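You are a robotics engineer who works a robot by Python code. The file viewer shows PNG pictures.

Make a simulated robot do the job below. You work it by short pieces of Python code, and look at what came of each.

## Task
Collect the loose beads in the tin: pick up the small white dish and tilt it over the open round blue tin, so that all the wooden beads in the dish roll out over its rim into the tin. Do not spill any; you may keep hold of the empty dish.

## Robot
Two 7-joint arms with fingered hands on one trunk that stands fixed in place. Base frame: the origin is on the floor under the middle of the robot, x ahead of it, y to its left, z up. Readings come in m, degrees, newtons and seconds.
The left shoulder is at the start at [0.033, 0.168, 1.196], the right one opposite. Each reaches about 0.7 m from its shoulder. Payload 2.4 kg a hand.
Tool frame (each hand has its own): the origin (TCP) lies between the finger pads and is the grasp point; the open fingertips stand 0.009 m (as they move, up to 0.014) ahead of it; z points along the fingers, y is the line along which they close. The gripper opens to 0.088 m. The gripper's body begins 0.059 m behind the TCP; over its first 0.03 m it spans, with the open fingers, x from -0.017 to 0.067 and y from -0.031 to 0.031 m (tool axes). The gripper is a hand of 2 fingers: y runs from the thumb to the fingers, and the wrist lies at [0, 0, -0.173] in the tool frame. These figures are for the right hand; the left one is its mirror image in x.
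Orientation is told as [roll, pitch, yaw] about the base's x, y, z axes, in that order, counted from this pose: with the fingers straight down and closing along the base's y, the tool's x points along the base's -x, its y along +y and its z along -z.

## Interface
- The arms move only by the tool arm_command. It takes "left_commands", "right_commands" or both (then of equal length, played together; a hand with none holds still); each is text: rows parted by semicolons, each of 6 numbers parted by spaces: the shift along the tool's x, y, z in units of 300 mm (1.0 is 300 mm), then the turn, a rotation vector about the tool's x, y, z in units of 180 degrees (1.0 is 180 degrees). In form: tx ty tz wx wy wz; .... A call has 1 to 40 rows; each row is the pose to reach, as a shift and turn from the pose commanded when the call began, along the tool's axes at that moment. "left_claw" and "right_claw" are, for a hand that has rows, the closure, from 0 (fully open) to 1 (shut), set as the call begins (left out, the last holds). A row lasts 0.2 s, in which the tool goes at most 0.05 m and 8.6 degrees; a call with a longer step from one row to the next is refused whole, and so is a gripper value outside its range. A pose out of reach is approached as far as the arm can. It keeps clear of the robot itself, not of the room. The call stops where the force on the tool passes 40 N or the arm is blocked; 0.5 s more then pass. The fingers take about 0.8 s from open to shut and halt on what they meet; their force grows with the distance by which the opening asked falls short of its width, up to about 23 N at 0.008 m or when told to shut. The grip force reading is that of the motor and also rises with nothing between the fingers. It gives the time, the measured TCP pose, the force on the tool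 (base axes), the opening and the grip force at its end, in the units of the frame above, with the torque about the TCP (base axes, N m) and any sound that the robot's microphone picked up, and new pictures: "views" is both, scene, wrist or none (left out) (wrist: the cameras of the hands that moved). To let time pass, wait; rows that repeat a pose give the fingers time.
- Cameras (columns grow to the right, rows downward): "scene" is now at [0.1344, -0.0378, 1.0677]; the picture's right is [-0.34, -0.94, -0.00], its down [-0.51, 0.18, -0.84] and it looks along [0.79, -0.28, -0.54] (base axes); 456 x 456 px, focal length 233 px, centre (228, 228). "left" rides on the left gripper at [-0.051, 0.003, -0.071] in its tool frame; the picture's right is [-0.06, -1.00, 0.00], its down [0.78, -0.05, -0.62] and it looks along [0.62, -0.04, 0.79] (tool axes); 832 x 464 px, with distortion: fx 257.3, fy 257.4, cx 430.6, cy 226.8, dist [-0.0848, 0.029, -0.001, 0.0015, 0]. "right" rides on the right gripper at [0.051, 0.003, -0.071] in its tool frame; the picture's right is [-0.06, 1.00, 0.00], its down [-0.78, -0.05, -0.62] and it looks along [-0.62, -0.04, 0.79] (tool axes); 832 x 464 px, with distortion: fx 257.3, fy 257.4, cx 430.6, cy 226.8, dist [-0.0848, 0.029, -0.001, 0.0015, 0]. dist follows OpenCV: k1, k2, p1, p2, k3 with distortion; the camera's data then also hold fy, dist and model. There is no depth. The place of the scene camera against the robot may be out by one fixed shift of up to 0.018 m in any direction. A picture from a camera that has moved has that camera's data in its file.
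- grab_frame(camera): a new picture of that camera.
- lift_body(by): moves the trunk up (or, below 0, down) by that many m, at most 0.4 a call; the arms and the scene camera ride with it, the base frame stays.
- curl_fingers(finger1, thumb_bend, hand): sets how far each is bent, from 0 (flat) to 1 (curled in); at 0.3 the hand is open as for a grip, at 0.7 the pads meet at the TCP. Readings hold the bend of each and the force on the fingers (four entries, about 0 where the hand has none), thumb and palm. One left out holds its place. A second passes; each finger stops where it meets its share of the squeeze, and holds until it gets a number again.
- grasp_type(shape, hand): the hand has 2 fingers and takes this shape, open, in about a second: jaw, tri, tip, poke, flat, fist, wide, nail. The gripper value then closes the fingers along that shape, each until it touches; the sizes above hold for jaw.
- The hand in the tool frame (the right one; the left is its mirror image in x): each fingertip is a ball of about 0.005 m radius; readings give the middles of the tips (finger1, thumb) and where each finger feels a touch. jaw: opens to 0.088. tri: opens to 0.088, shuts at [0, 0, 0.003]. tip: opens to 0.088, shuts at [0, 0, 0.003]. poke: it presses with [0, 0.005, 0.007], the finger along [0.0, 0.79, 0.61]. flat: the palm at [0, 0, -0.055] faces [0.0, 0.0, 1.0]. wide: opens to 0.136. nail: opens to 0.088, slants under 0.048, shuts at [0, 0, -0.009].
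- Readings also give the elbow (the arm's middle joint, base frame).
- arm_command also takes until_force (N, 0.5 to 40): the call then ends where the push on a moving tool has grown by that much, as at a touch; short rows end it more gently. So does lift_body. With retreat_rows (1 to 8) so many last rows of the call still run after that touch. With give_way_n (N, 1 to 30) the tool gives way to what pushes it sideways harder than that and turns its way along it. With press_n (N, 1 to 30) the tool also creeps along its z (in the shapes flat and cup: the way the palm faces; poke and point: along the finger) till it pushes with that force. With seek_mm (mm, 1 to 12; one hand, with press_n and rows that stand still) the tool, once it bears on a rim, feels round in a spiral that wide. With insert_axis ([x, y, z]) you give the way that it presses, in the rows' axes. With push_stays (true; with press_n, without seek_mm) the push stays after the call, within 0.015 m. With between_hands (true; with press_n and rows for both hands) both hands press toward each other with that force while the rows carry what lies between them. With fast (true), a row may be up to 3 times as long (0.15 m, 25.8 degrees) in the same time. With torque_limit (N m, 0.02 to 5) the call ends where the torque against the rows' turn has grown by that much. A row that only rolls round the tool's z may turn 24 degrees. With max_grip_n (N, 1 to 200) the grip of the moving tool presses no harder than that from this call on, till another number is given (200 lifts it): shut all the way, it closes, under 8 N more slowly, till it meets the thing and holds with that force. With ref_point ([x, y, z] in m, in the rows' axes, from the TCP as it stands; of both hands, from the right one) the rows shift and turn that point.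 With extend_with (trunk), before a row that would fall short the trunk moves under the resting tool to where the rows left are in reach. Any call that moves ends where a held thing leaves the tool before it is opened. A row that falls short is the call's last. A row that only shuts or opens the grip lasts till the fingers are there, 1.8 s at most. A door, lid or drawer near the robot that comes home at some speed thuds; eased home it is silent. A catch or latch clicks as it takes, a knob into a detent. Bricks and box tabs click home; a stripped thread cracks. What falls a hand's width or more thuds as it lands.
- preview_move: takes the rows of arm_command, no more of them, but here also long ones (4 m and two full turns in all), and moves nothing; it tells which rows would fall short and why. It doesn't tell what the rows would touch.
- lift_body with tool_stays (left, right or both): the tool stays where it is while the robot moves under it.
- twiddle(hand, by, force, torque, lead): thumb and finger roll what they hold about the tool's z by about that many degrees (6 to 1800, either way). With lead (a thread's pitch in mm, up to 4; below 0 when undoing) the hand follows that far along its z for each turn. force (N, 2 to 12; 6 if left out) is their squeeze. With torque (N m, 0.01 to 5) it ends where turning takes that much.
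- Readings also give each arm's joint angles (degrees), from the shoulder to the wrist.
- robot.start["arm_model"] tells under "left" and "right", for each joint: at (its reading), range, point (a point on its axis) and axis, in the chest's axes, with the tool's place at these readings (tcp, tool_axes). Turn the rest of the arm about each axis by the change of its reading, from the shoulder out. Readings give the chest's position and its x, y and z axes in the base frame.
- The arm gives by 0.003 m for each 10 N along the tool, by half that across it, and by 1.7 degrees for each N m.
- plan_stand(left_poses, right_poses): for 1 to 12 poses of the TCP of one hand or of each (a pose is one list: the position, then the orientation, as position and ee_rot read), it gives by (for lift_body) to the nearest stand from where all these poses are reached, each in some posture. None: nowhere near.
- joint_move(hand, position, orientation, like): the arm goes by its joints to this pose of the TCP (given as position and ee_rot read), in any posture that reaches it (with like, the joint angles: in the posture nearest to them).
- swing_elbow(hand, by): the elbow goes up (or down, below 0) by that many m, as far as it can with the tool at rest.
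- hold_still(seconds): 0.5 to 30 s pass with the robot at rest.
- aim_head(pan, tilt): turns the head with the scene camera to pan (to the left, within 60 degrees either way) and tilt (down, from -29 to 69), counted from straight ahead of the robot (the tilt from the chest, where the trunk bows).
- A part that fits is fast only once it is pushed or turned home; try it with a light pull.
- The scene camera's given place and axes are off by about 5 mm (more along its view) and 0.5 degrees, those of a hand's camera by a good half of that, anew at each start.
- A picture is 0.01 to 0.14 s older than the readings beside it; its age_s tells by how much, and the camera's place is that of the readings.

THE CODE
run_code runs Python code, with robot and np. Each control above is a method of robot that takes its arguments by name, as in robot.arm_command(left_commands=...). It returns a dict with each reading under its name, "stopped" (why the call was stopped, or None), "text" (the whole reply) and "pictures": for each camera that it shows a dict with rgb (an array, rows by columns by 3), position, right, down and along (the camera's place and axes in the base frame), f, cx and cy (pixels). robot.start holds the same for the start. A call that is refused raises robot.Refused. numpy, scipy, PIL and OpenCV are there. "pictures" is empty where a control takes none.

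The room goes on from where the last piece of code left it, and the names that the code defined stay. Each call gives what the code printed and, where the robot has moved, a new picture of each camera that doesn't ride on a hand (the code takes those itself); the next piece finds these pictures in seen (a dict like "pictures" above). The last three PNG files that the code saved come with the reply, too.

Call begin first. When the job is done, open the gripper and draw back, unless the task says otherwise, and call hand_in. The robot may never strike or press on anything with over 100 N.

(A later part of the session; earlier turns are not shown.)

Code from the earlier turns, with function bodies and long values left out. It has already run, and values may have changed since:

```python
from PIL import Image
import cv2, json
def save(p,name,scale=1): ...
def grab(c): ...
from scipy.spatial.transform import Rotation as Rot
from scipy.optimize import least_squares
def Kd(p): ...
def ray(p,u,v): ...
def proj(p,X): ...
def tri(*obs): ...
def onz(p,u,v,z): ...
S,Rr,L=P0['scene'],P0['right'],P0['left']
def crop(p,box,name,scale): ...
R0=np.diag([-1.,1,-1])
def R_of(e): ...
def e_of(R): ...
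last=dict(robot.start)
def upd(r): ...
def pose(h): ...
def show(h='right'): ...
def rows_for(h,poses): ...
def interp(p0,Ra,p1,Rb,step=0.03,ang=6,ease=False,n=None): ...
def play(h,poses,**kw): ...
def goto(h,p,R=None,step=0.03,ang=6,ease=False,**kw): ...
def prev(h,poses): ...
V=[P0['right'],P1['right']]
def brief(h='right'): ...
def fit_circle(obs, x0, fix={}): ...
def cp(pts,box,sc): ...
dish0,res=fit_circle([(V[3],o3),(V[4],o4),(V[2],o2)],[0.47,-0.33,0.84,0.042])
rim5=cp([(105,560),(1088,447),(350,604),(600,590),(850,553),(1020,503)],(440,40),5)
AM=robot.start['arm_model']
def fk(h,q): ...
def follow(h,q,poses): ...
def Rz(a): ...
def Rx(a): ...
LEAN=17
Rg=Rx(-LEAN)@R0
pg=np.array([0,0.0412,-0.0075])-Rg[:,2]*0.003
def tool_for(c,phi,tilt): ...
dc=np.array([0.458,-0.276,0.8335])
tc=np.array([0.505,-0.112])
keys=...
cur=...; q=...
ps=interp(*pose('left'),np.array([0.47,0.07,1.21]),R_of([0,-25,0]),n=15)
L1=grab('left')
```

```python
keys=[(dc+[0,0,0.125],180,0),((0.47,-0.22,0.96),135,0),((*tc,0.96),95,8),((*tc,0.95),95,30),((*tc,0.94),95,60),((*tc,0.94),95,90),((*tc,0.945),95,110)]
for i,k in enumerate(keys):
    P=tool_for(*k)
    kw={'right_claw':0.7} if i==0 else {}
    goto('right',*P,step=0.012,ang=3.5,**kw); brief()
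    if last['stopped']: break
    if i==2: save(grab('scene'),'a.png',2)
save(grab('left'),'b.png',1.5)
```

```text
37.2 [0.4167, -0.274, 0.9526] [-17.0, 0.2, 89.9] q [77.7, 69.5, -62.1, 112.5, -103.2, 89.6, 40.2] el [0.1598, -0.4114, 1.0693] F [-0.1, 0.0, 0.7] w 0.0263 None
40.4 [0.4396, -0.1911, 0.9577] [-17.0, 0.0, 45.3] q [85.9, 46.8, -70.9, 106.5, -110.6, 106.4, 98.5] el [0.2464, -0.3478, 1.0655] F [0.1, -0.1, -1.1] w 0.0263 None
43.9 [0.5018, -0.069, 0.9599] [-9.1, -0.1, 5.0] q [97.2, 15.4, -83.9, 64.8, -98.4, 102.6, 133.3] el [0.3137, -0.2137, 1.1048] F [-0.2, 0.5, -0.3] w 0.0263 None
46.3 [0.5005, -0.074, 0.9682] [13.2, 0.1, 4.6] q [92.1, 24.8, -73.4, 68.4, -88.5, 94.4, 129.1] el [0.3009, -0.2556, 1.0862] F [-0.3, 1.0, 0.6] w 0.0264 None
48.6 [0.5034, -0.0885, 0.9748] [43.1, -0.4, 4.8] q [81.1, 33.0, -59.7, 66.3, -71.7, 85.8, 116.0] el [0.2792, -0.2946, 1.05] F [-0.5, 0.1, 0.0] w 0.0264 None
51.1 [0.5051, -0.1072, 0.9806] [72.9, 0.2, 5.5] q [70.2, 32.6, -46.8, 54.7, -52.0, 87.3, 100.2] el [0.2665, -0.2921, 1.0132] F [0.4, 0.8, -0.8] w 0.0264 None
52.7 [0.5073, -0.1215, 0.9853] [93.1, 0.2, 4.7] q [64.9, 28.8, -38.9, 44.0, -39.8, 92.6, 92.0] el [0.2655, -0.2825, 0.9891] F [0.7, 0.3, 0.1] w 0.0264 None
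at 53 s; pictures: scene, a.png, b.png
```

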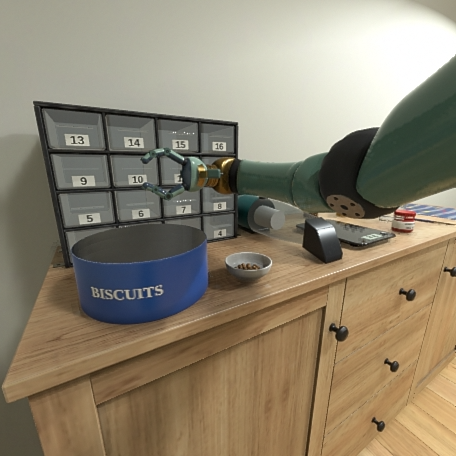

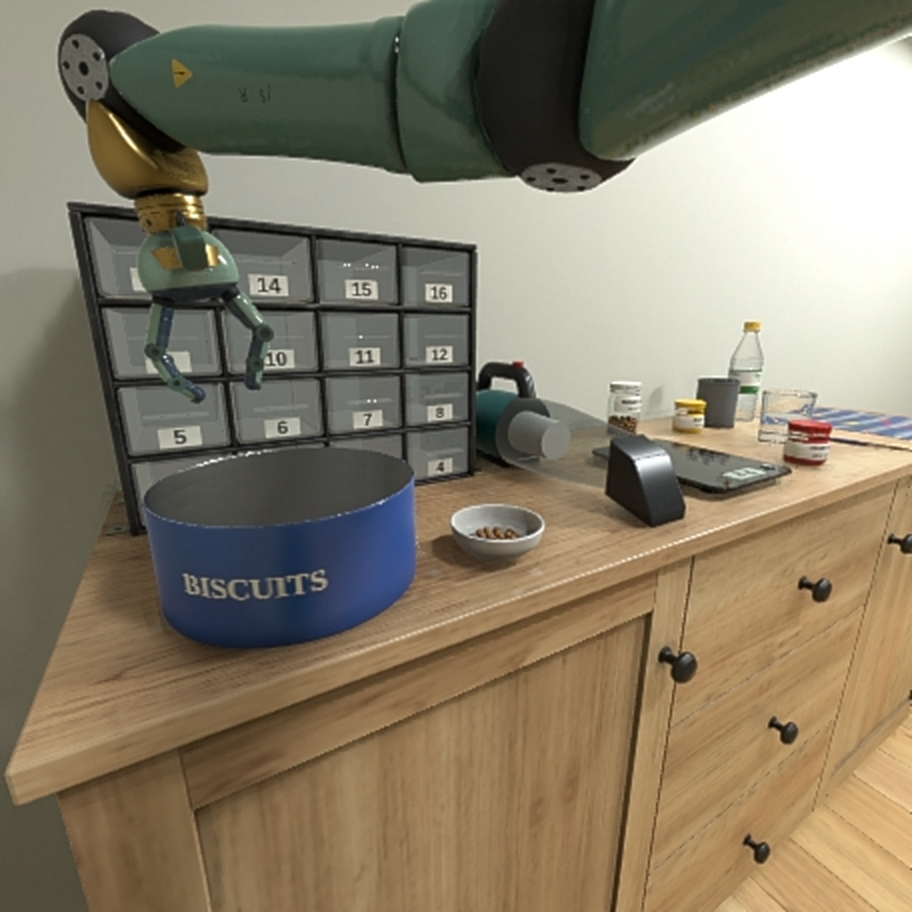

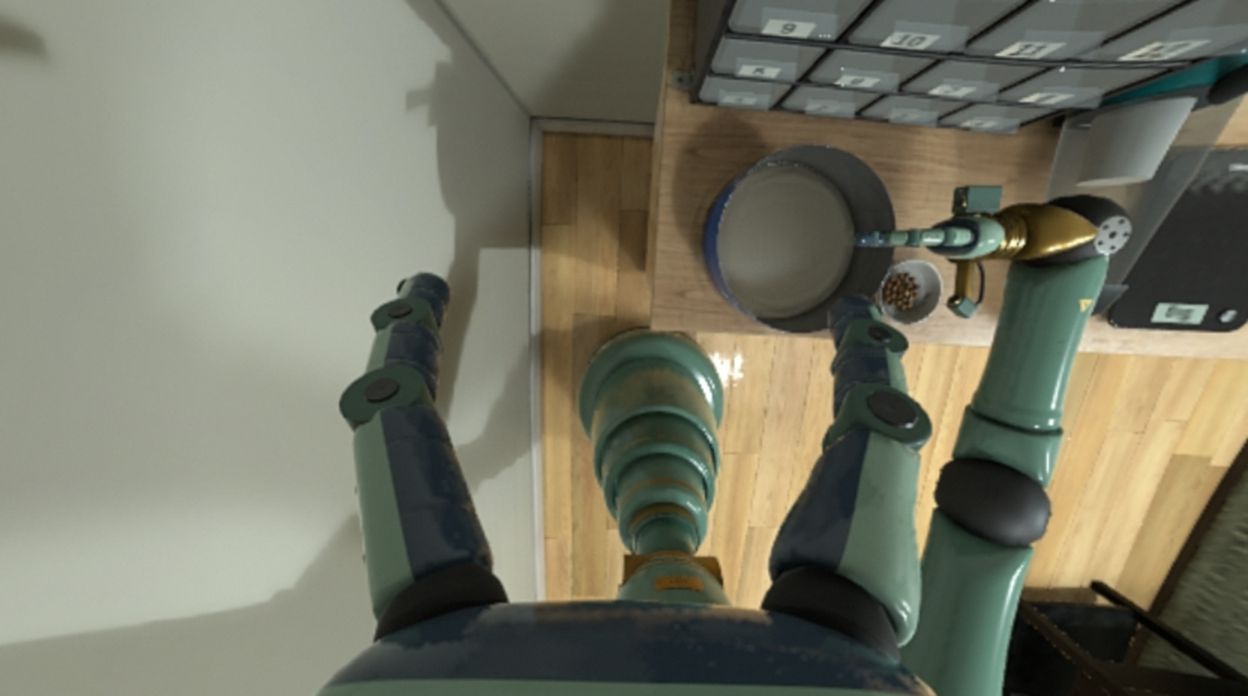

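```python
for k in keys[::-1][1:]:
    goto('right',*tool_for(*k),step=0.018,ang=5); brief()
    if last['stopped']: break
G0=grab('right')
goto('right',*tool_for(dc+[0,0,0.05],180,0),step=0.01); brief()
G1=grab('right')
def circ(c,r,n=72,D=np.eye(3)):
    th=np.linspace(0,2*np.pi,n,endpoint=False)
    return np.array(c)+np.c_[r*np.cos(th),r*np.sin(th),0*th]@D.T
def overlay(p,pts,name,sc=1.5,box=None):
    im=Image.fromarray(np.asarray(p['rgb']).astype(np.uint8))
    if box is None: box=(0,0,im.width,im.height)
    im=im.crop(box); im=np.array(im.resize((int(im.width*sc),int(im.height*sc)),Image.BICUBIC))
    for u,v in proj(p,pts):
        cv2.circle(im,(int(round((u+.5-box[0])*sc)),int(round((v+.5-box[1])*sc))),2,(255,0,0),-1)
    Image.fromarray(im).save(name)
overlay(G0,np.r_[circ(dc,0.0444,36),circ([*tc,0.894],0.096)],'a.png')
overlay(G1,circ(dc,0.0444,36),'b.png')
```

```text
54.1 [0.5052, -0.1077, 0.9839] [73.0, -0.1, 5.2] q [70.2, 33.3, -47.1, 56.0, -51.5, 86.5, 100.8] el [0.2679, -0.3002, 1.0112] F [0.7, -0.3, -0.1] w 0.0264 None
56.1 [0.5012, -0.0858, 0.9742] [42.9, 0.4, 5.2] q [81.4, 33.3, -60.9, 67.2, -70.8, 85.4, 116.7] el [0.2805, -0.2962, 1.0517] F [0.5, -0.1, 0.1] w 0.0264 None
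58.4 [0.5016, -0.0718, 0.9667] [12.9, -0.3, 4.9] q [92.6, 25.0, -74.7, 69.0, -87.9, 93.5, 129.1] el [0.2998, -0.2565, 1.0913] F [0.5, 0.2, 0.0] w 0.0264 None
59.7 [0.5016, -0.0722, 0.9597] [-8.8, -0.2, 5.1] q [97.6, 16.3, -84.7, 65.8, -97.4, 101.9, 133.6] el [0.3106, -0.217, 1.1083] F [0.3, 0.9, -0.3] w 0.0264 None
62.1 [0.4405, -0.1903, 0.9552] [-16.9, 0.3, 44.8] q [97.8, 48.0, -87.2, 106.0, -104.1, 97.7, 101.6] el [0.2455, -0.3499, 1.1061] F [1.0, -0.4, -0.4] w 0.0264 None
64.6 [0.4148, -0.2766, 0.9561] [-17.0, 0.2, 90.2] q [95.4, 72.0, -84.0, 112.6, -99.2, 82.3, 40.8] el [0.1548, -0.4162, 1.0984] F [0.1, -0.6, 0.3] w 0.0264 None
67.2 [0.4174, -0.2753, 0.8793] [-17.2, -0.5, 90.0] q [87.7, 71.3, -91.5, 111.2, -107.3, 69.3, 43.3] el [0.1578, -0.4149, 1.0809] F [0.3, 0.0, -1.4] w 0.0264 None
at 67 s; pictures: scene, a.png, b.png
```

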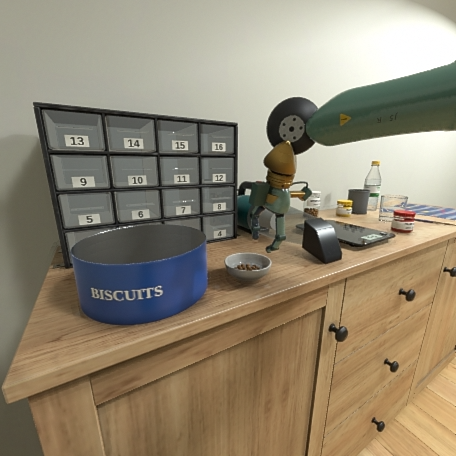

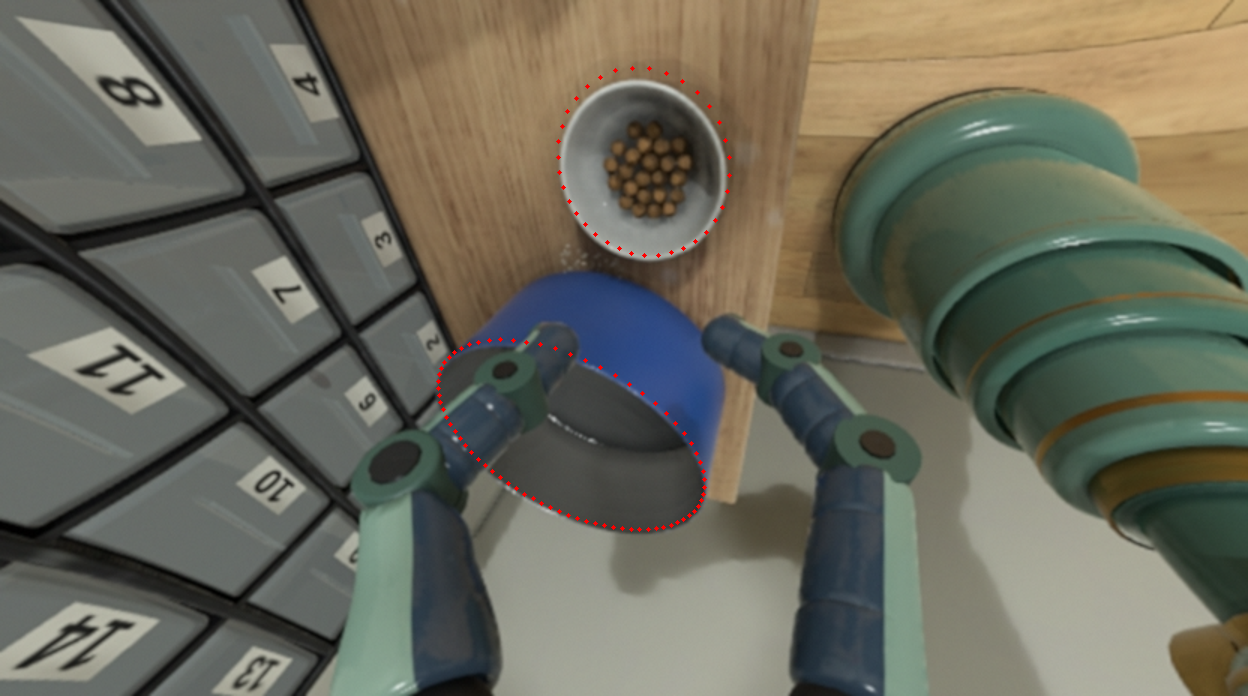

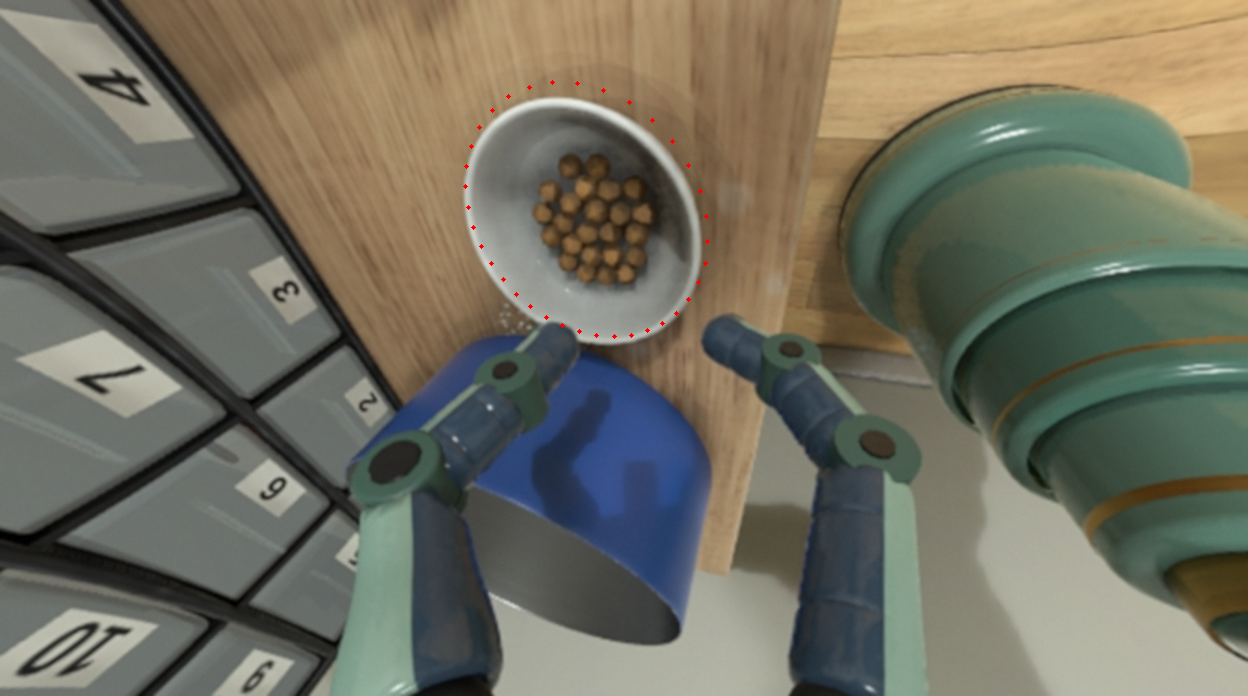

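```python
from scipy.ndimage import map_coordinates, gaussian_filter
def edge_pts(p,c,r,skip=None,w=10,D=np.eye(3)):
    img=np.asarray(p['rgb']).astype(float)
    # whiteness: blue channel is high on rim, low on wood
    g=gaussian_filter(img[...,2],0.7)
    uv=proj(p,circ(c,r,48,D)); cen=uv.mean(0); out=[]
    for i,(u,v) in enumerate(uv):
        t=uv[(i+1)%48]-uv[i-1]; n=np.array([t[1],-t[0]]);n/=np.linalg.norm(n)
        if n@(uv[i]-cen)<0:n=-n
        s=np.arange(-w,w,0.25); pts=uv[i]+s[:,None]*n
        val=map_coordinates(g,[pts[:,1],pts[:,0]],order=1); d=np.gradient(val)
        k=np.argmin(d)
        if d[k]<-3.0 and 2<k<len(s)-3 and (skip is None or not skip(*pts[k])): out.append(tuple(pts[k]))
    return out
dn=dc+[0,0.003,0]
E=[(V[2],0,edge_pts(V[2],dish0[:3],0.0444,w=5)),(V[3],0,edge_pts(V[3],dish0[:3],0.0444,w=5)),(V[4],0,edge_pts(V[4],dish0[:3],0.0444,w=5,skip=lambda u,v:v<135)),
   (V[7],1,edge_pts(V[7],dc,0.0444,w=5)),(G0,1,edge_pts(G0,dn,0.0444,w=6)),(G1,1,edge_pts(G1,dn,0.0444,w=7,skip=lambda u,v:v>205 and 335<u<392)),(V[5],1,rim5)]
print([len(e[2]) for e in E])
def corr(p,x):
    M=np.array([p['right'],p['down'],p['along']]).T
    q=dict(p); q['position']=np.array(p['position'])+M@x[:3]
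    M2=M@Rot.from_rotvec(x[3:6]).as_matrix()
    q['right'],q['down'],q['along']=M2.T
    return q
def camrays(p,pts):
    K,d=Kd(p); xy=cv2.undistortPointsIter(np.array(pts,float).reshape(-1,1,2),K,d,None,None,(3,100,1e-9)).reshape(-1,2)
    r=np.c_[xy,np.ones(len(xy))]; return r/np.linalg.norm(r,axis=1)[:,None]
CR=[camrays(p,pts) for p,_,pts in E]
def circ_res(p,cr,c,rad,D=np.eye(3)):
    M=np.array([p['right'],p['down'],p['along']]); rr=cr@M@D; o=(np.array(p['position'])-c)@D
    X=o+rr*(-o[2]/rr[:,2])[:,None]; d=np.linalg.norm(X[:,:2],axis=1)
    n=np.c_[X[:,:2]/d[:,None],0*d]; t=np.c_[-n[:,1],n[:,0],0*d]
    m=np.cross(t,rr); m/=np.linalg.norm(m,axis=1)[:,None]
    return (d-rad)*np.abs((m*n).sum(1))
def res(x):
    out=[x[:3]/0.003,x[3:6]/np.radians(0.4)]
    for i,((p,k,_),cr) in enumerate(zip(E,CR)):
        q=corr(p,x); dp=x[12+3*i:15+3*i]; q['position']=q['position']+dp
        out.append(circ_res(q,cr,np.r_[x[6+2*k:8+2*k],x[10]],x[11])/0.0006); out.append(dp/0.0008)
    return np.concatenate(out)
x0=np.r_[np.zeros(6),dish0[:2],dc[:2],0.833,0.0444,np.zeros(3*len(E))]
s=least_squares(res,x0,loss='soft_l1',x_scale=0.001); X=s.x
print(X[:3],np.degrees(X[3:6]),X[6:12],np.sqrt(np.mean(s.fun**2)));print(X[12:].reshape(-1,3))
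CAL=X[:6].copy(); dc2=np.r_[X[8:10],X[10]]; RD=X[11]
p,R=pose('right')
tips=p+np.array(last['right_fingertips'])@R.T
overlay(corr(G1,CAL),np.r_[circ(dc2,RD,36),tips],'a.png',3,(280,40,560,300))
```

```text
[48, 48, 31, 48, 48, 42, 6]
[ 0.002  -0.0046  0.0059] [ 0.1973  0.3957 -0.4598] [ 0.4763 -0.3317  0.4567 -0.2741  0.8303  0.0427] 0.4399644264256914
[[-0.0002 -0.0002  0.    ]
 [ 0.0001  0.0008  0.    ]
 [ 0.0001 -0.0005  0.0001]
 [-0.0001  0.0004 -0.001 ]
 [ 0.0001 -0.0004  0.0006]
 [-0.0002  0.0003 -0.0001]
 [ 0.0002 -0.0002  0.    ]]
at 67 s; pictures: a.png
```

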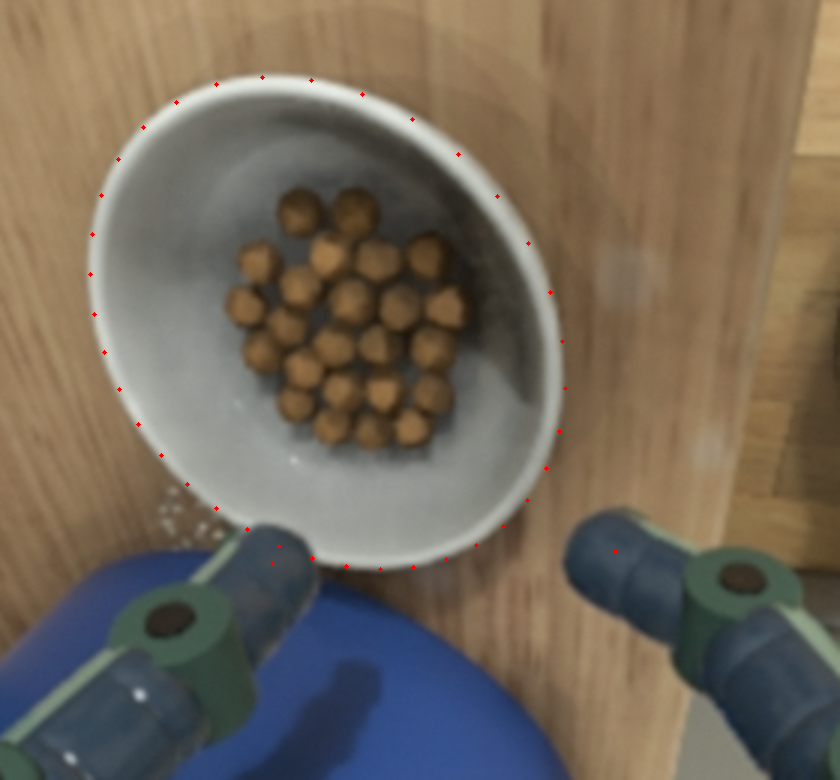

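```python
dc=dc2.copy()
pg=np.array([0,0.0394,-0.0075])-Rg[:,2]*0.003
goto('right',*tool_for(dc+[0,0,0.022],180,0),step=0.008); brief()
G2=grab('right')
e=edge_pts(corr(G2,CAL),dc,RD,w=6,skip=lambda u,v:v>195 and (325<u<395 or u>460))
q=corr(G2,CAL);cr=camrays(q,e)
s=least_squares(lambda c:circ_res(q,cr,c,RD)/0.0005,dc,loss='soft_l1',x_scale=0.001);print(len(e),s.x,s.x-dc)
overlay(q,circ(dc,RD,36),'a.png')
if np.linalg.norm(s.x-dc)<0.003:
    P=tool_for(dc,180,0);print(P[0])
    goto('right',*P,step=0.004,until_force=4); brief()
    G3=grab('right'); overlay(corr(G3,CAL),circ(dc,RD,36),'b.png'); crop(grab('scene'),(200,170,320,300),'c.png',7)
```

```text
68.5 [0.4153, -0.2734, 0.8464] [-17.0, 0.0, 90.0] q [83.6, 69.8, -93.1, 110.0, -111.4, 65.4, 45.2] el [0.1633, -0.4109, 1.0728] F [-0.2, 0.0, 0.0] w 0.0264 None
37 [ 0.4556 -0.274   0.8312] [-0.0011  0.      0.001 ]
[ 0.4164 -0.2741  0.8256]
70.0 [0.4183, -0.2759, 0.8265] [-17.0, 0.0, 90.0] q [80.9, 68.6, -94.0, 107.7, -113.4, 62.3, 45.4] el [0.1625, -0.4093, 1.0642] F [-0.1, -0.1, 0.6] w 0.0264 None
at 70 s; pictures: scene, a.png, b.png, c.png
```

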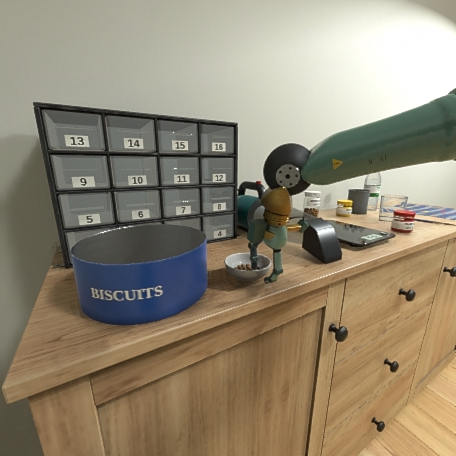

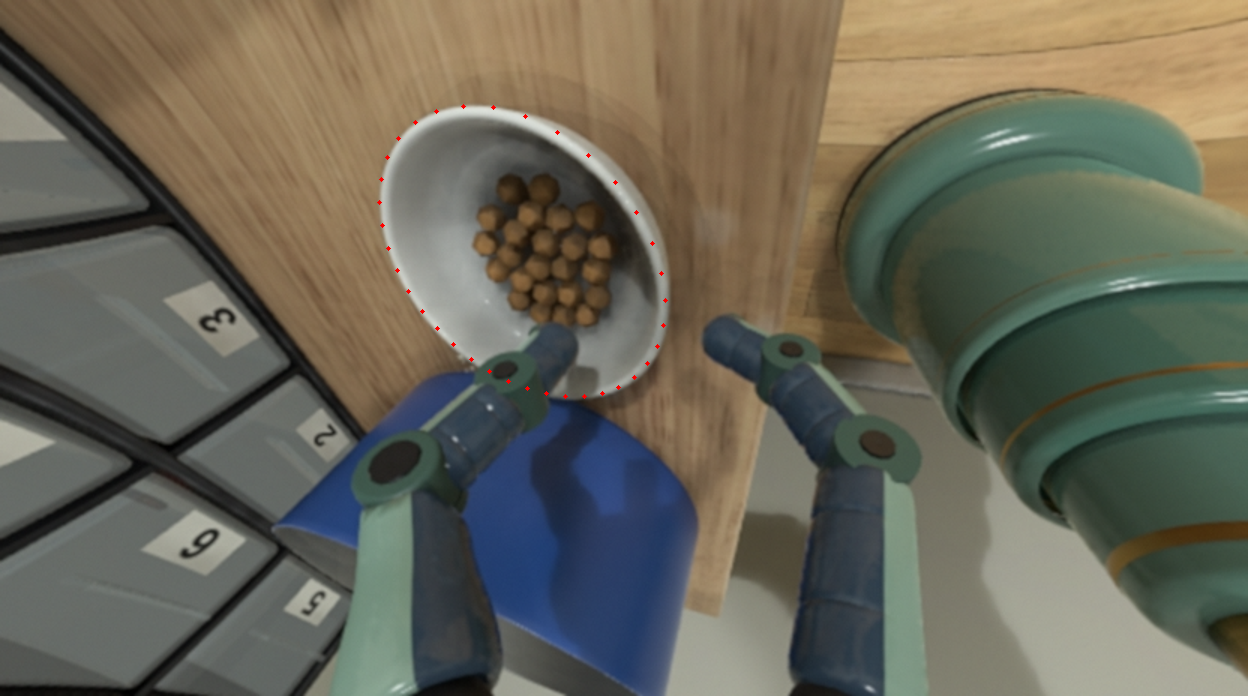

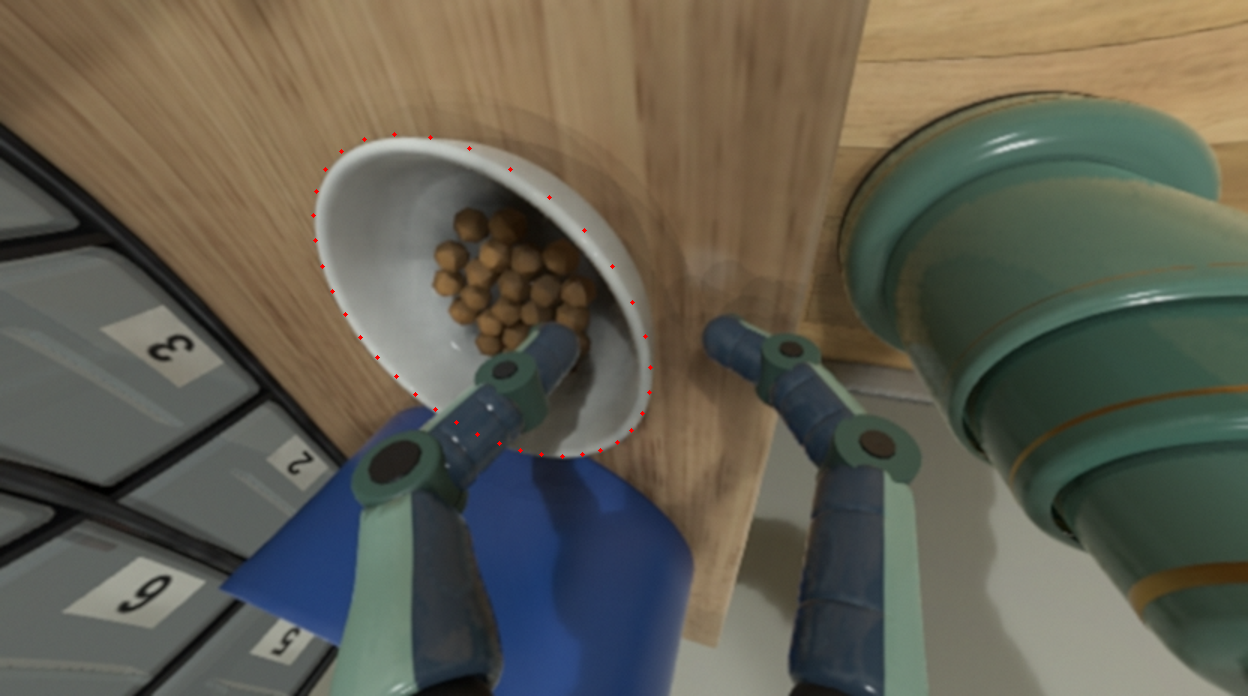

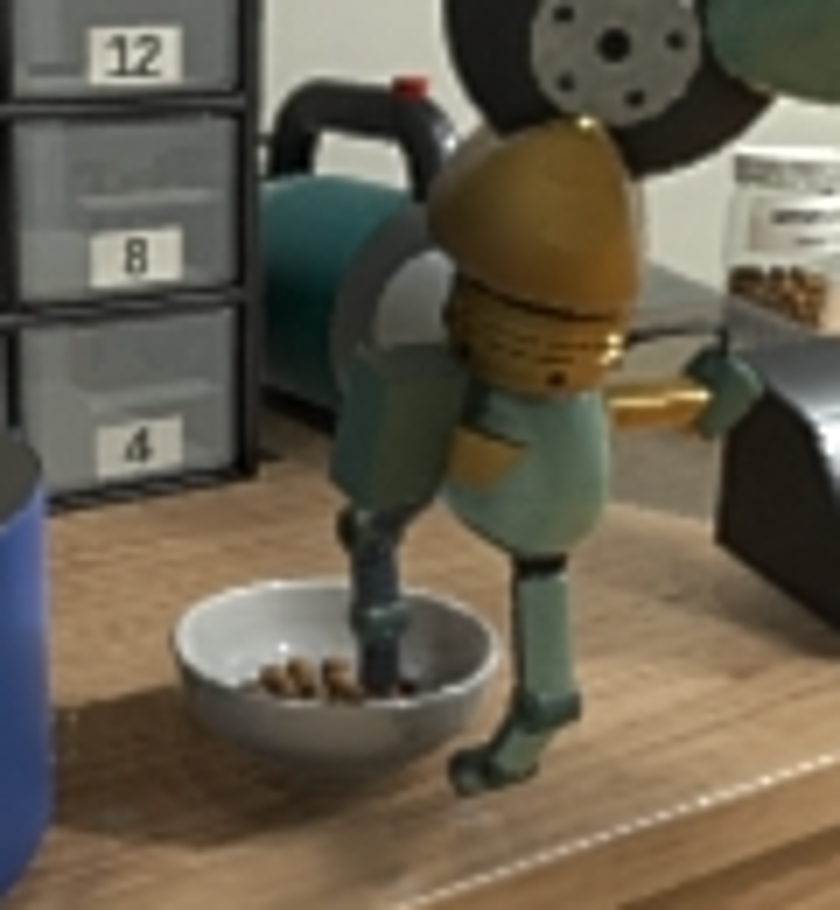

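```python
def still(h,n,**kw):
    r=robot.arm_command(**{h+'_commands':'; '.join(['0 0 0 0 0 0']*n)},**kw); upd(r)
    if r['stopped']: print('STOPPED',r['stopped'])
    return r
def rel(h,dp,n=3,**kw):
    p,R=pose(h); return play(h,interp(p,R,p+np.array(dp),R,n=n),**kw)
def fitdish(G,c0,skip,w=6):
    q=corr(G,CAL); e=edge_pts(q,c0,RD,w=w,skip=skip); cr=camrays(q,e)
    s=least_squares(lambda c:circ_res(q,cr,c,RD)/0.0005,c0,loss='soft_l1',x_scale=0.001)
    return s.x,len(e)
skipf=lambda u,v:(v>205 and 270<u<400) or u>460
c,n=fitdish(G3,dc,skipf); p,R=pose('right'); print(c,n,'want',tool_for(c,180,0)[0]-p)
d=tool_for(c,180,0)[0]-p
rel('right',d+[0,0,-0.0005],n=3); brief()
still('right',4,right_claw=0.83); show()
G4=grab('right'); c,n=fitdish(G4,dc,lambda u,v:(v>205 and 270<u<450) or u>460); p,R=pose('right'); print(c,n,'want',tool_for(c,180,0)[0]-p)
print('tips rel. dish',p+np.array(last['right_fingertips'])@R.T-c)
overlay(corr(G4,CAL),circ(c,RD,36),'a.png',3,(190,70,560,330))
```

```text
[ 0.4565 -0.2734  0.8305] 28 want [-0.0021  0.0025 -0.0006]
71.1 [0.4147, -0.2732, 0.8248] [-16.9, 0.0, 90.0] q [80.6, 68.7, -94.1, 108.5, -114.0, 62.3, 46.2] el [0.1628, -0.4092, 1.0639] F [-0.3, -1.1, -0.1] w 0.0264 None
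t 72.2 stopped None {'position': [0.4141, -0.2725, 0.8254], 'ee_rot': [-16.9, 0.0, 90.0], 'force': [-1.0, 0.3, 0.7], 'wrist_torque': [0.04, 0.0, 0.0], 'width': 0.015, 'gripper_force': 0.1, 'shape': 'jaw', 'bend': [0.64, 0.63], 'finger forces': [0.0, 0.0, 0.0, 0.0, 0.1, 0.0], 'fingertips': [[0.0001, 0.0125, 0.003], [0.0, -0.0135, 0.0029]], 'joint angles': [80.7, 68.8, -94.0, 108.5, -113.9, 62.4, 46.1], 'elbow': [0.1639, -0.4119, 1.0635], 'mean force': [0.19, -0.07, 0.23]}
[ 0.4536 -0.274   0.8324] 20 want [-0.0008 -0.0015  0.0023]
tips rel. dish [[-0.0506  0.0014 -0.0135]
 [-0.0257  0.0015 -0.0058]]
at 72 s; pictures: scene, a.png
```

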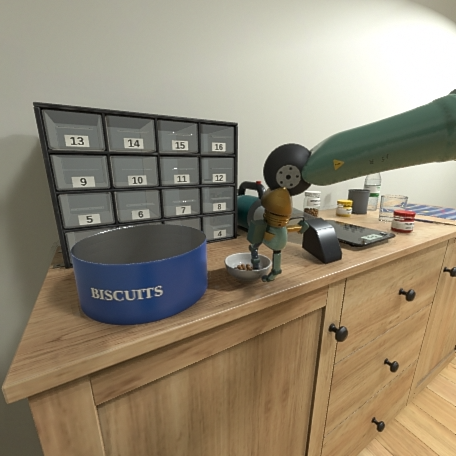

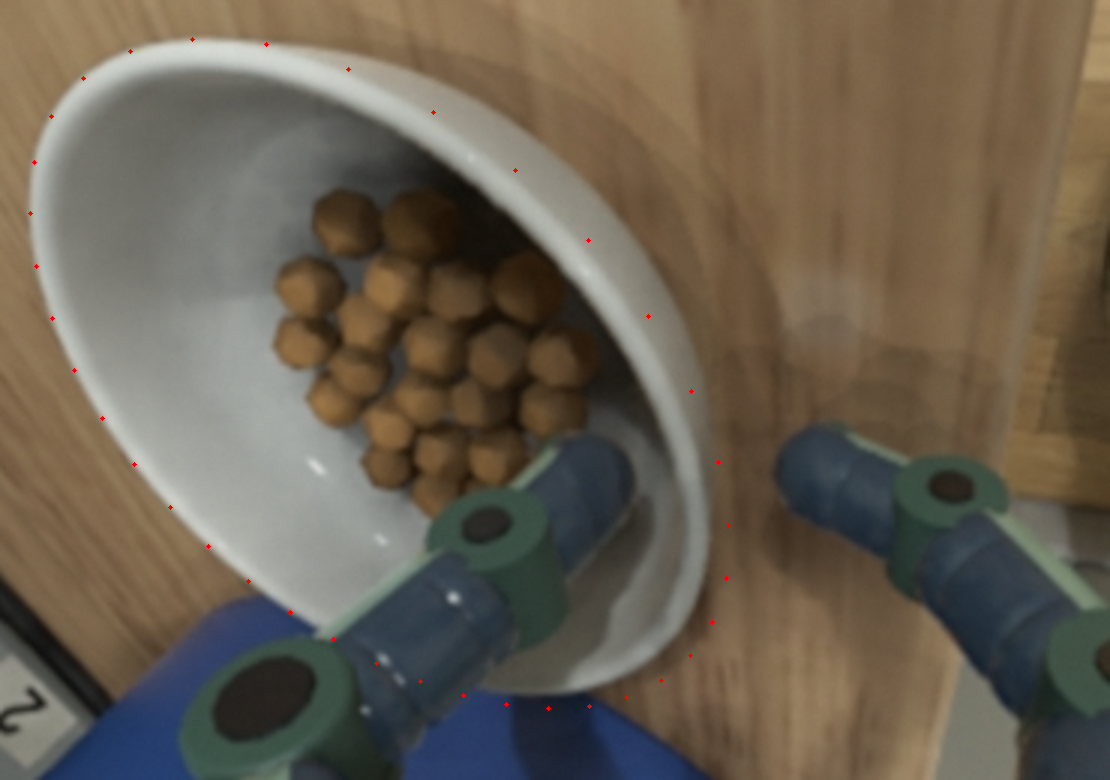

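```python
rel('right',[0.0013,0,0],n=2); brief()
r=still('right',8,right_claw=1.0,max_grip_n=7); print(r['text'][r['text'].find('right_position'):])
G5=grab('right'); crop(G5,(190,70,560,330),'a.png',3)
r=still('right',5,right_claw=1.0,max_grip_n=18); show()
G6=grab('right'); crop(G6,(190,70,560,330),'b.png',3)
```

```text
72.9 [0.4159, -0.2722, 0.824] [-16.9, 0.0, 90.0] q [80.6, 68.5, -94.0, 108.2, -113.9, 62.3, 46.1] el [0.1613, -0.4116, 1.0606] F [0.3, 0.1, 0.2] w 0.0151 None
right_position: [0.416, -0.2722, 0.824]
right_ee_rot: [-16.9, 0.0, 89.9]
right_force: [0.7, 0.2, -0.6]
right_mean force: [0.0, -0.23, 0.27]
right_wrist_torque: [-0.02, 0.0, -0.01]
right_width: 0.0
right_gripper_force: 6.8
right_shape: jaw
right_bend: [0.69, 0.7]
right_finger forces: [6.4, 0.1, 0.1, 0.1, 6.6, 0.0]
right_fingertips: [[-0.0008, 0.0061, 0.004], [0.0, -0.0044, 0.0037]]
right_touch: [[0.0014, 0.0045, 0.0066], [-0.0003, -0.0008, 0.0037]]
right_joint angles: [80.6, 68.5, -94.0, 108.2, -113.9, 62.4, 46.1]
right_elbow: [0.1655, -0.4066, 1.0617]
right joints allow a turn about the tool's z of: [130.0, -220.0]
trunk travel left (down, up): [-0.325, 0.525]
chest position: [0.0284, -0.0022, 1.0991]
chest axes: [[0.9948, 0.0001, -0.102], [0.0, 1.0, 0.001], [0.102, -0.001, 0.9948]]
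head pan, tilt: [-30.0, 15.0]
t 76.4 stopped None {'position': [0.4159, -0.2722, 0.8242], 'ee_rot': [-17.0, 0.0, 90.0], 'force': [0.0, 0.1, 0.7], 'wrist_torque': [0.0, 0.03, -0.04], 'width': 0.0, 'gripper_force': 18.0, 'shape': 'jaw', 'bend': [0.71, 0.7], 'finger forces': [17.9, 0.0, 0.1, 0.1, 16.8, 0.1], 'fingertips': [[-0.0001, 0.0041, 0.003], [-0.0005, -0.0023, 0.0027]], 'joint angles': [80.6, 68.5, -94.0, 108.2, -113.9, 62.4, 46.1], 'elbow': [0.1626, -0.4079, 1.0624], 'mean force': [0.38, -0.47, 0.17], 'touch': [[-0.0001, 0.0021, 0.0028], [0.0, -0.0007, 0.0019]]}
at 77 s; pictures: scene, a.png, b.png
```

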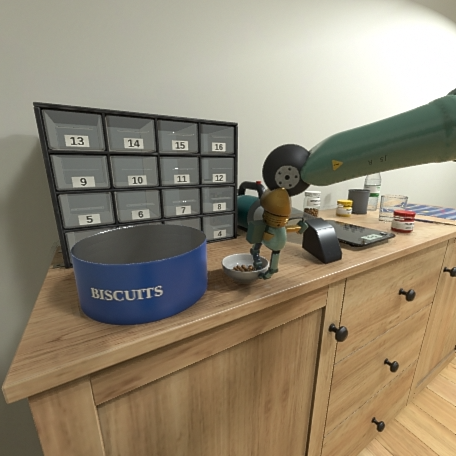

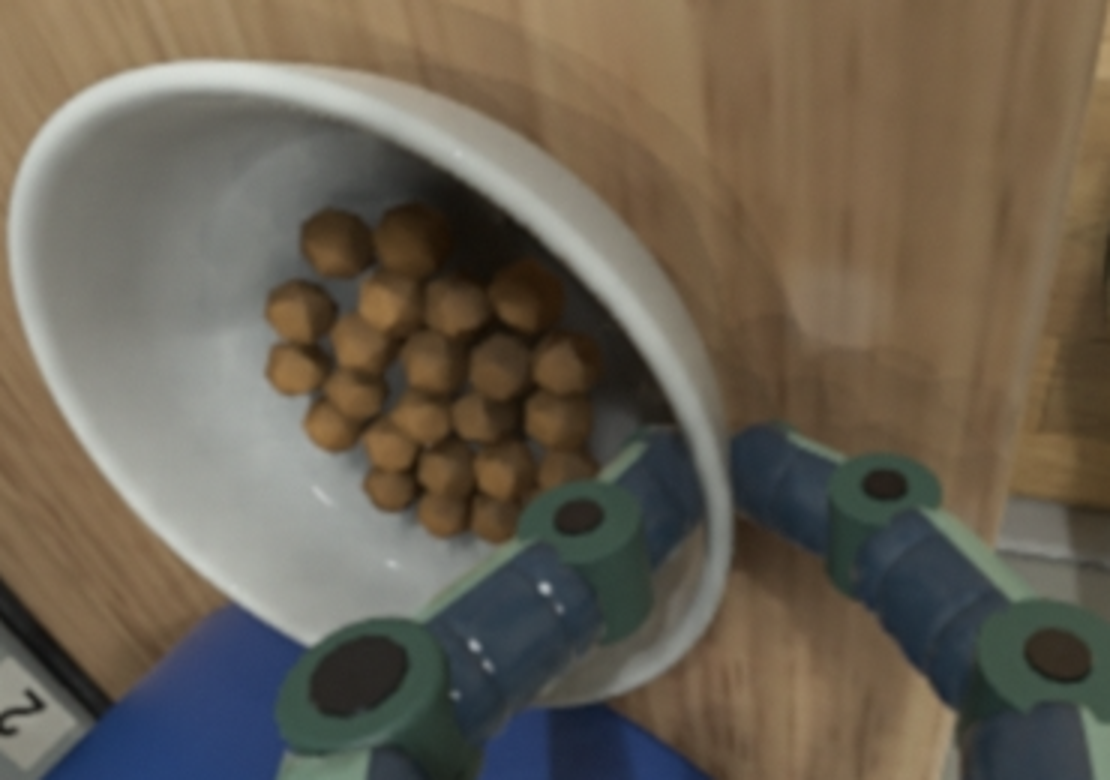

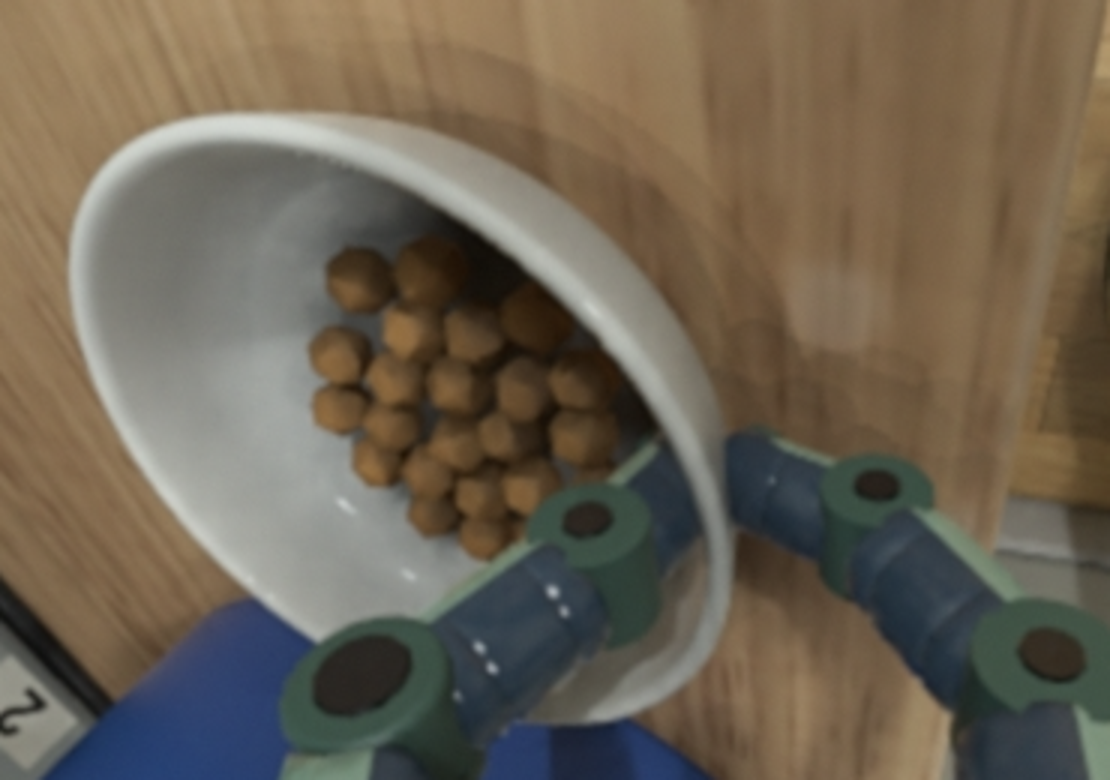

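```python
rel('right',[0,0,0.010],n=6); show()
G7=grab('right'); crop(G7,(190,70,560,330),'a.png',3)
rel('right',[0,0,0.012],n=5); show()
G8=grab('right'); crop(G8,(190,70,560,330),'b.png',3)
crop(grab('scene'),(200,170,320,300),'c.png',7)
```

```text
t 79.9 stopped None {'position': [0.4149, -0.2716, 0.8339], 'ee_rot': [-17.0, -0.1, 90.0], 'force': [-1.1, 0.8, -1.7], 'wrist_torque': [0.03, 0.06, -0.01], 'width': 0.0, 'gripper_force': 18.0, 'shape': 'jaw', 'bend': [0.71, 0.7], 'finger forces': [17.1, 0.0, 0.0, 0.0, 16.4, 0.1], 'fingertips': [[0.0003, 0.0041, 0.0021], [-0.0005, -0.0023, 0.0027]], 'joint angles': [81.6, 69.0, -93.2, 108.9, -112.8, 63.9, 45.7], 'elbow': [0.1638, -0.4111, 1.0666], 'mean force': [0.38, -0.47, 0.17], 'touch': [[-0.0003, 0.0018, 0.0036], [-0.0006, -0.0017, 0.0028]]}
t 82.2 stopped None {'position': [0.4163, -0.2722, 0.8464], 'ee_rot': [-17.0, -0.1, 90.0], 'force': [0.3, 0.2, -2.1], 'wrist_torque': [-0.01, 0.01, -0.03], 'width': 0.0, 'gripper_force': 17.7, 'shape': 'jaw', 'bend': [0.71, 0.7], 'finger forces': [17.2, 0.1, 0.1, 0.0, 16.2, 0.1], 'fingertips': [[0.0003, 0.0041, 0.0021], [-0.0001, -0.0036, 0.0022]], 'joint angles': [82.8, 69.7, -92.2, 110.0, -111.6, 65.7, 45.2], 'elbow': [0.1634, -0.4133, 1.0686], 'mean force': [0.38, -0.47, 0.17], 'touch': [[0.0, 0.0016, 0.0036], [-0.0001, -0.002, 0.0015]]}
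at 83 s; pictures: scene, a.png, b.png, c.png
```

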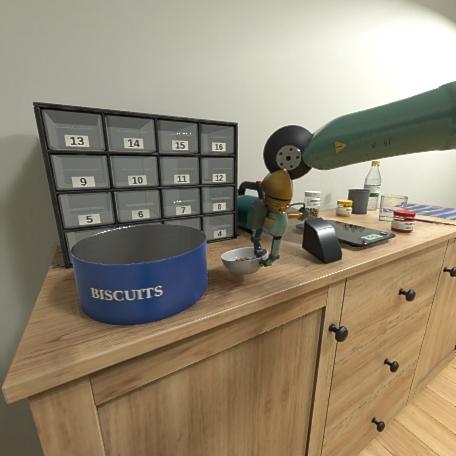

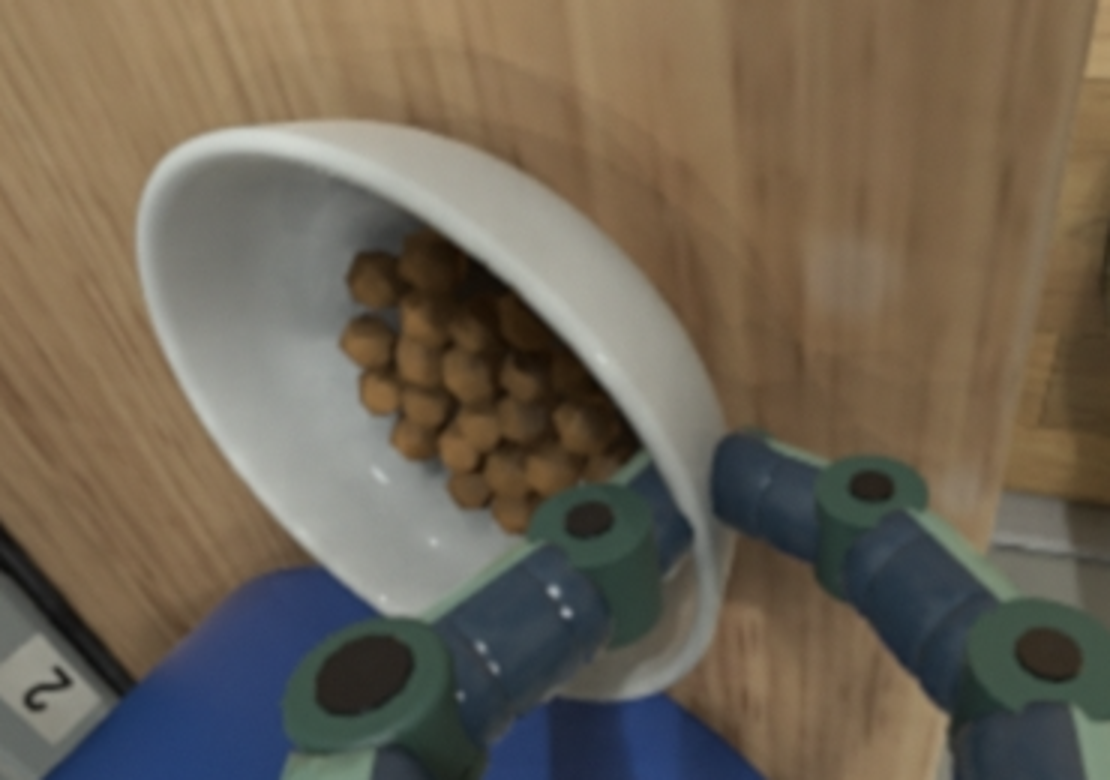

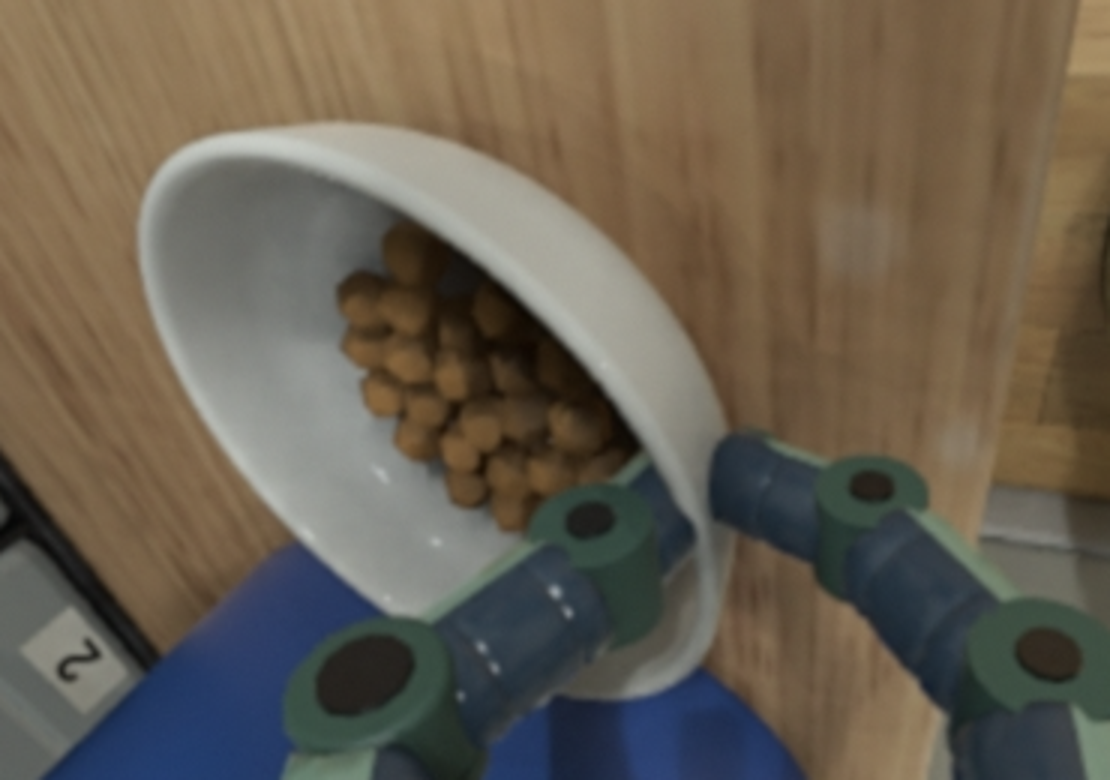

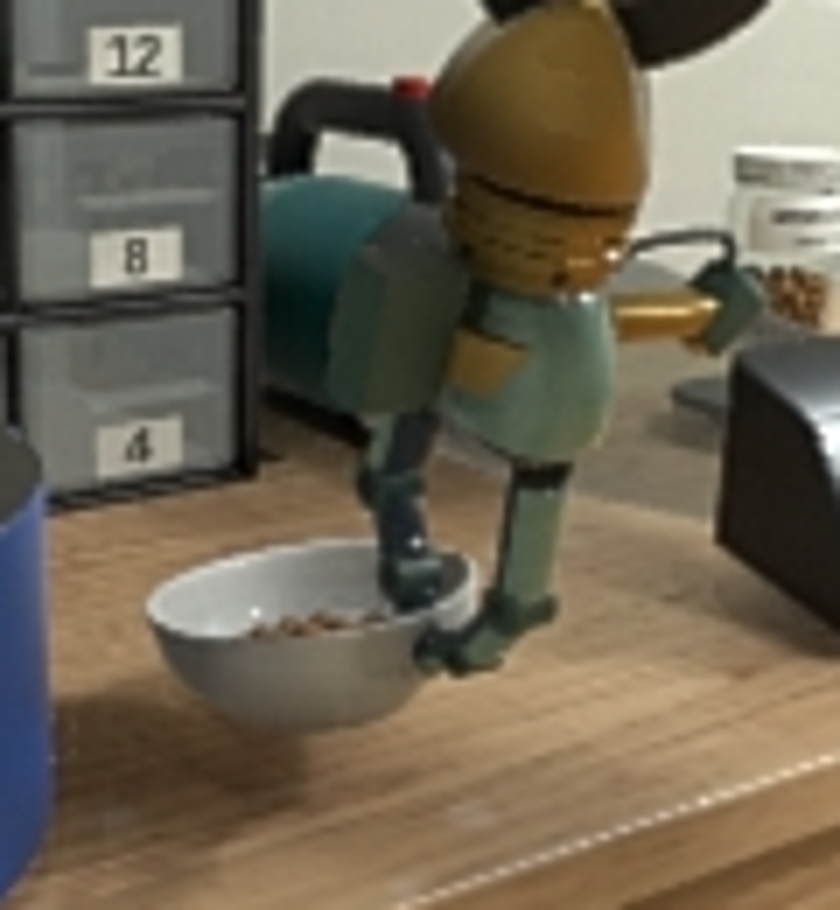

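```python
upd(robot.hold_still(seconds=2)); print(last['right_mean force'])
G9=grab('right')
a=np.asarray(G8['rgb']).astype(float);b=np.asarray(G9['rgb']).astype(float)
print('diff',np.abs(gaussian_filter(a-b,(1,1,0)))[100:310,230:440].max())
mid=cp([(148,240),(158,190),(190,152),(245,138),(310,148),(400,187),(500,258),(600,358),(665,455),(706,560),(705,620),(680,675),(620,692),(166,330),(206,417),(265,496),(335,566),(390,610)],(190,70),3)
q=corr(G8,CAL);cr=camrays(q,mid)
p,R=pose('right')
f=lambda x:circ_res(q,cr,x[:3],RD-0.0014,Rot.from_rotvec([x[3],x[4],0]).as_matrix())/0.0003
s=least_squares(f,np.r_[dc+[0,0,0.012],0,0.2],x_scale=[.001]*3+[.02]*2);print(s.x[:3],np.degrees(s.x[3:]),s.fun.round(1))
Dn=Rot.from_rotvec([s.x[3],s.x[4],0]).as_matrix()
c_t=R.T@(s.x[:3]-p); n_t=R.T@Dn[:,2]; print('in tool',c_t,n_t,'world n',Dn[:,2], 'tcp rel dish',Dn.T@(p-s.x[:3]))
overlay(corr(G9,CAL),circ(s.x[:3],RD-0.0014,36,Dn),'a.png',3,(190,70,560,330))
```

```text
[0.13, 0.11, -0.8]
diff 33.919224716028175
[ 0.4538 -0.2672  0.8475] [-3.2873  8.336 ] [-0.5 -0.2  0.5  0.4  0.1 -0.2 -0.5 -0.1 -0.2  0.3 -0.5  1.4 -1.4 -0.8
  0.6  0.5  0.1  0.2]
in tool [-0.0049 -0.0363  0.0098] [-0.0589 -0.4273 -0.9022] world n [0.1449 0.0571 0.9878] tcp rel dish [-0.037  -0.0047 -0.0069]
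at 85 s; pictures: scene, a.png
```

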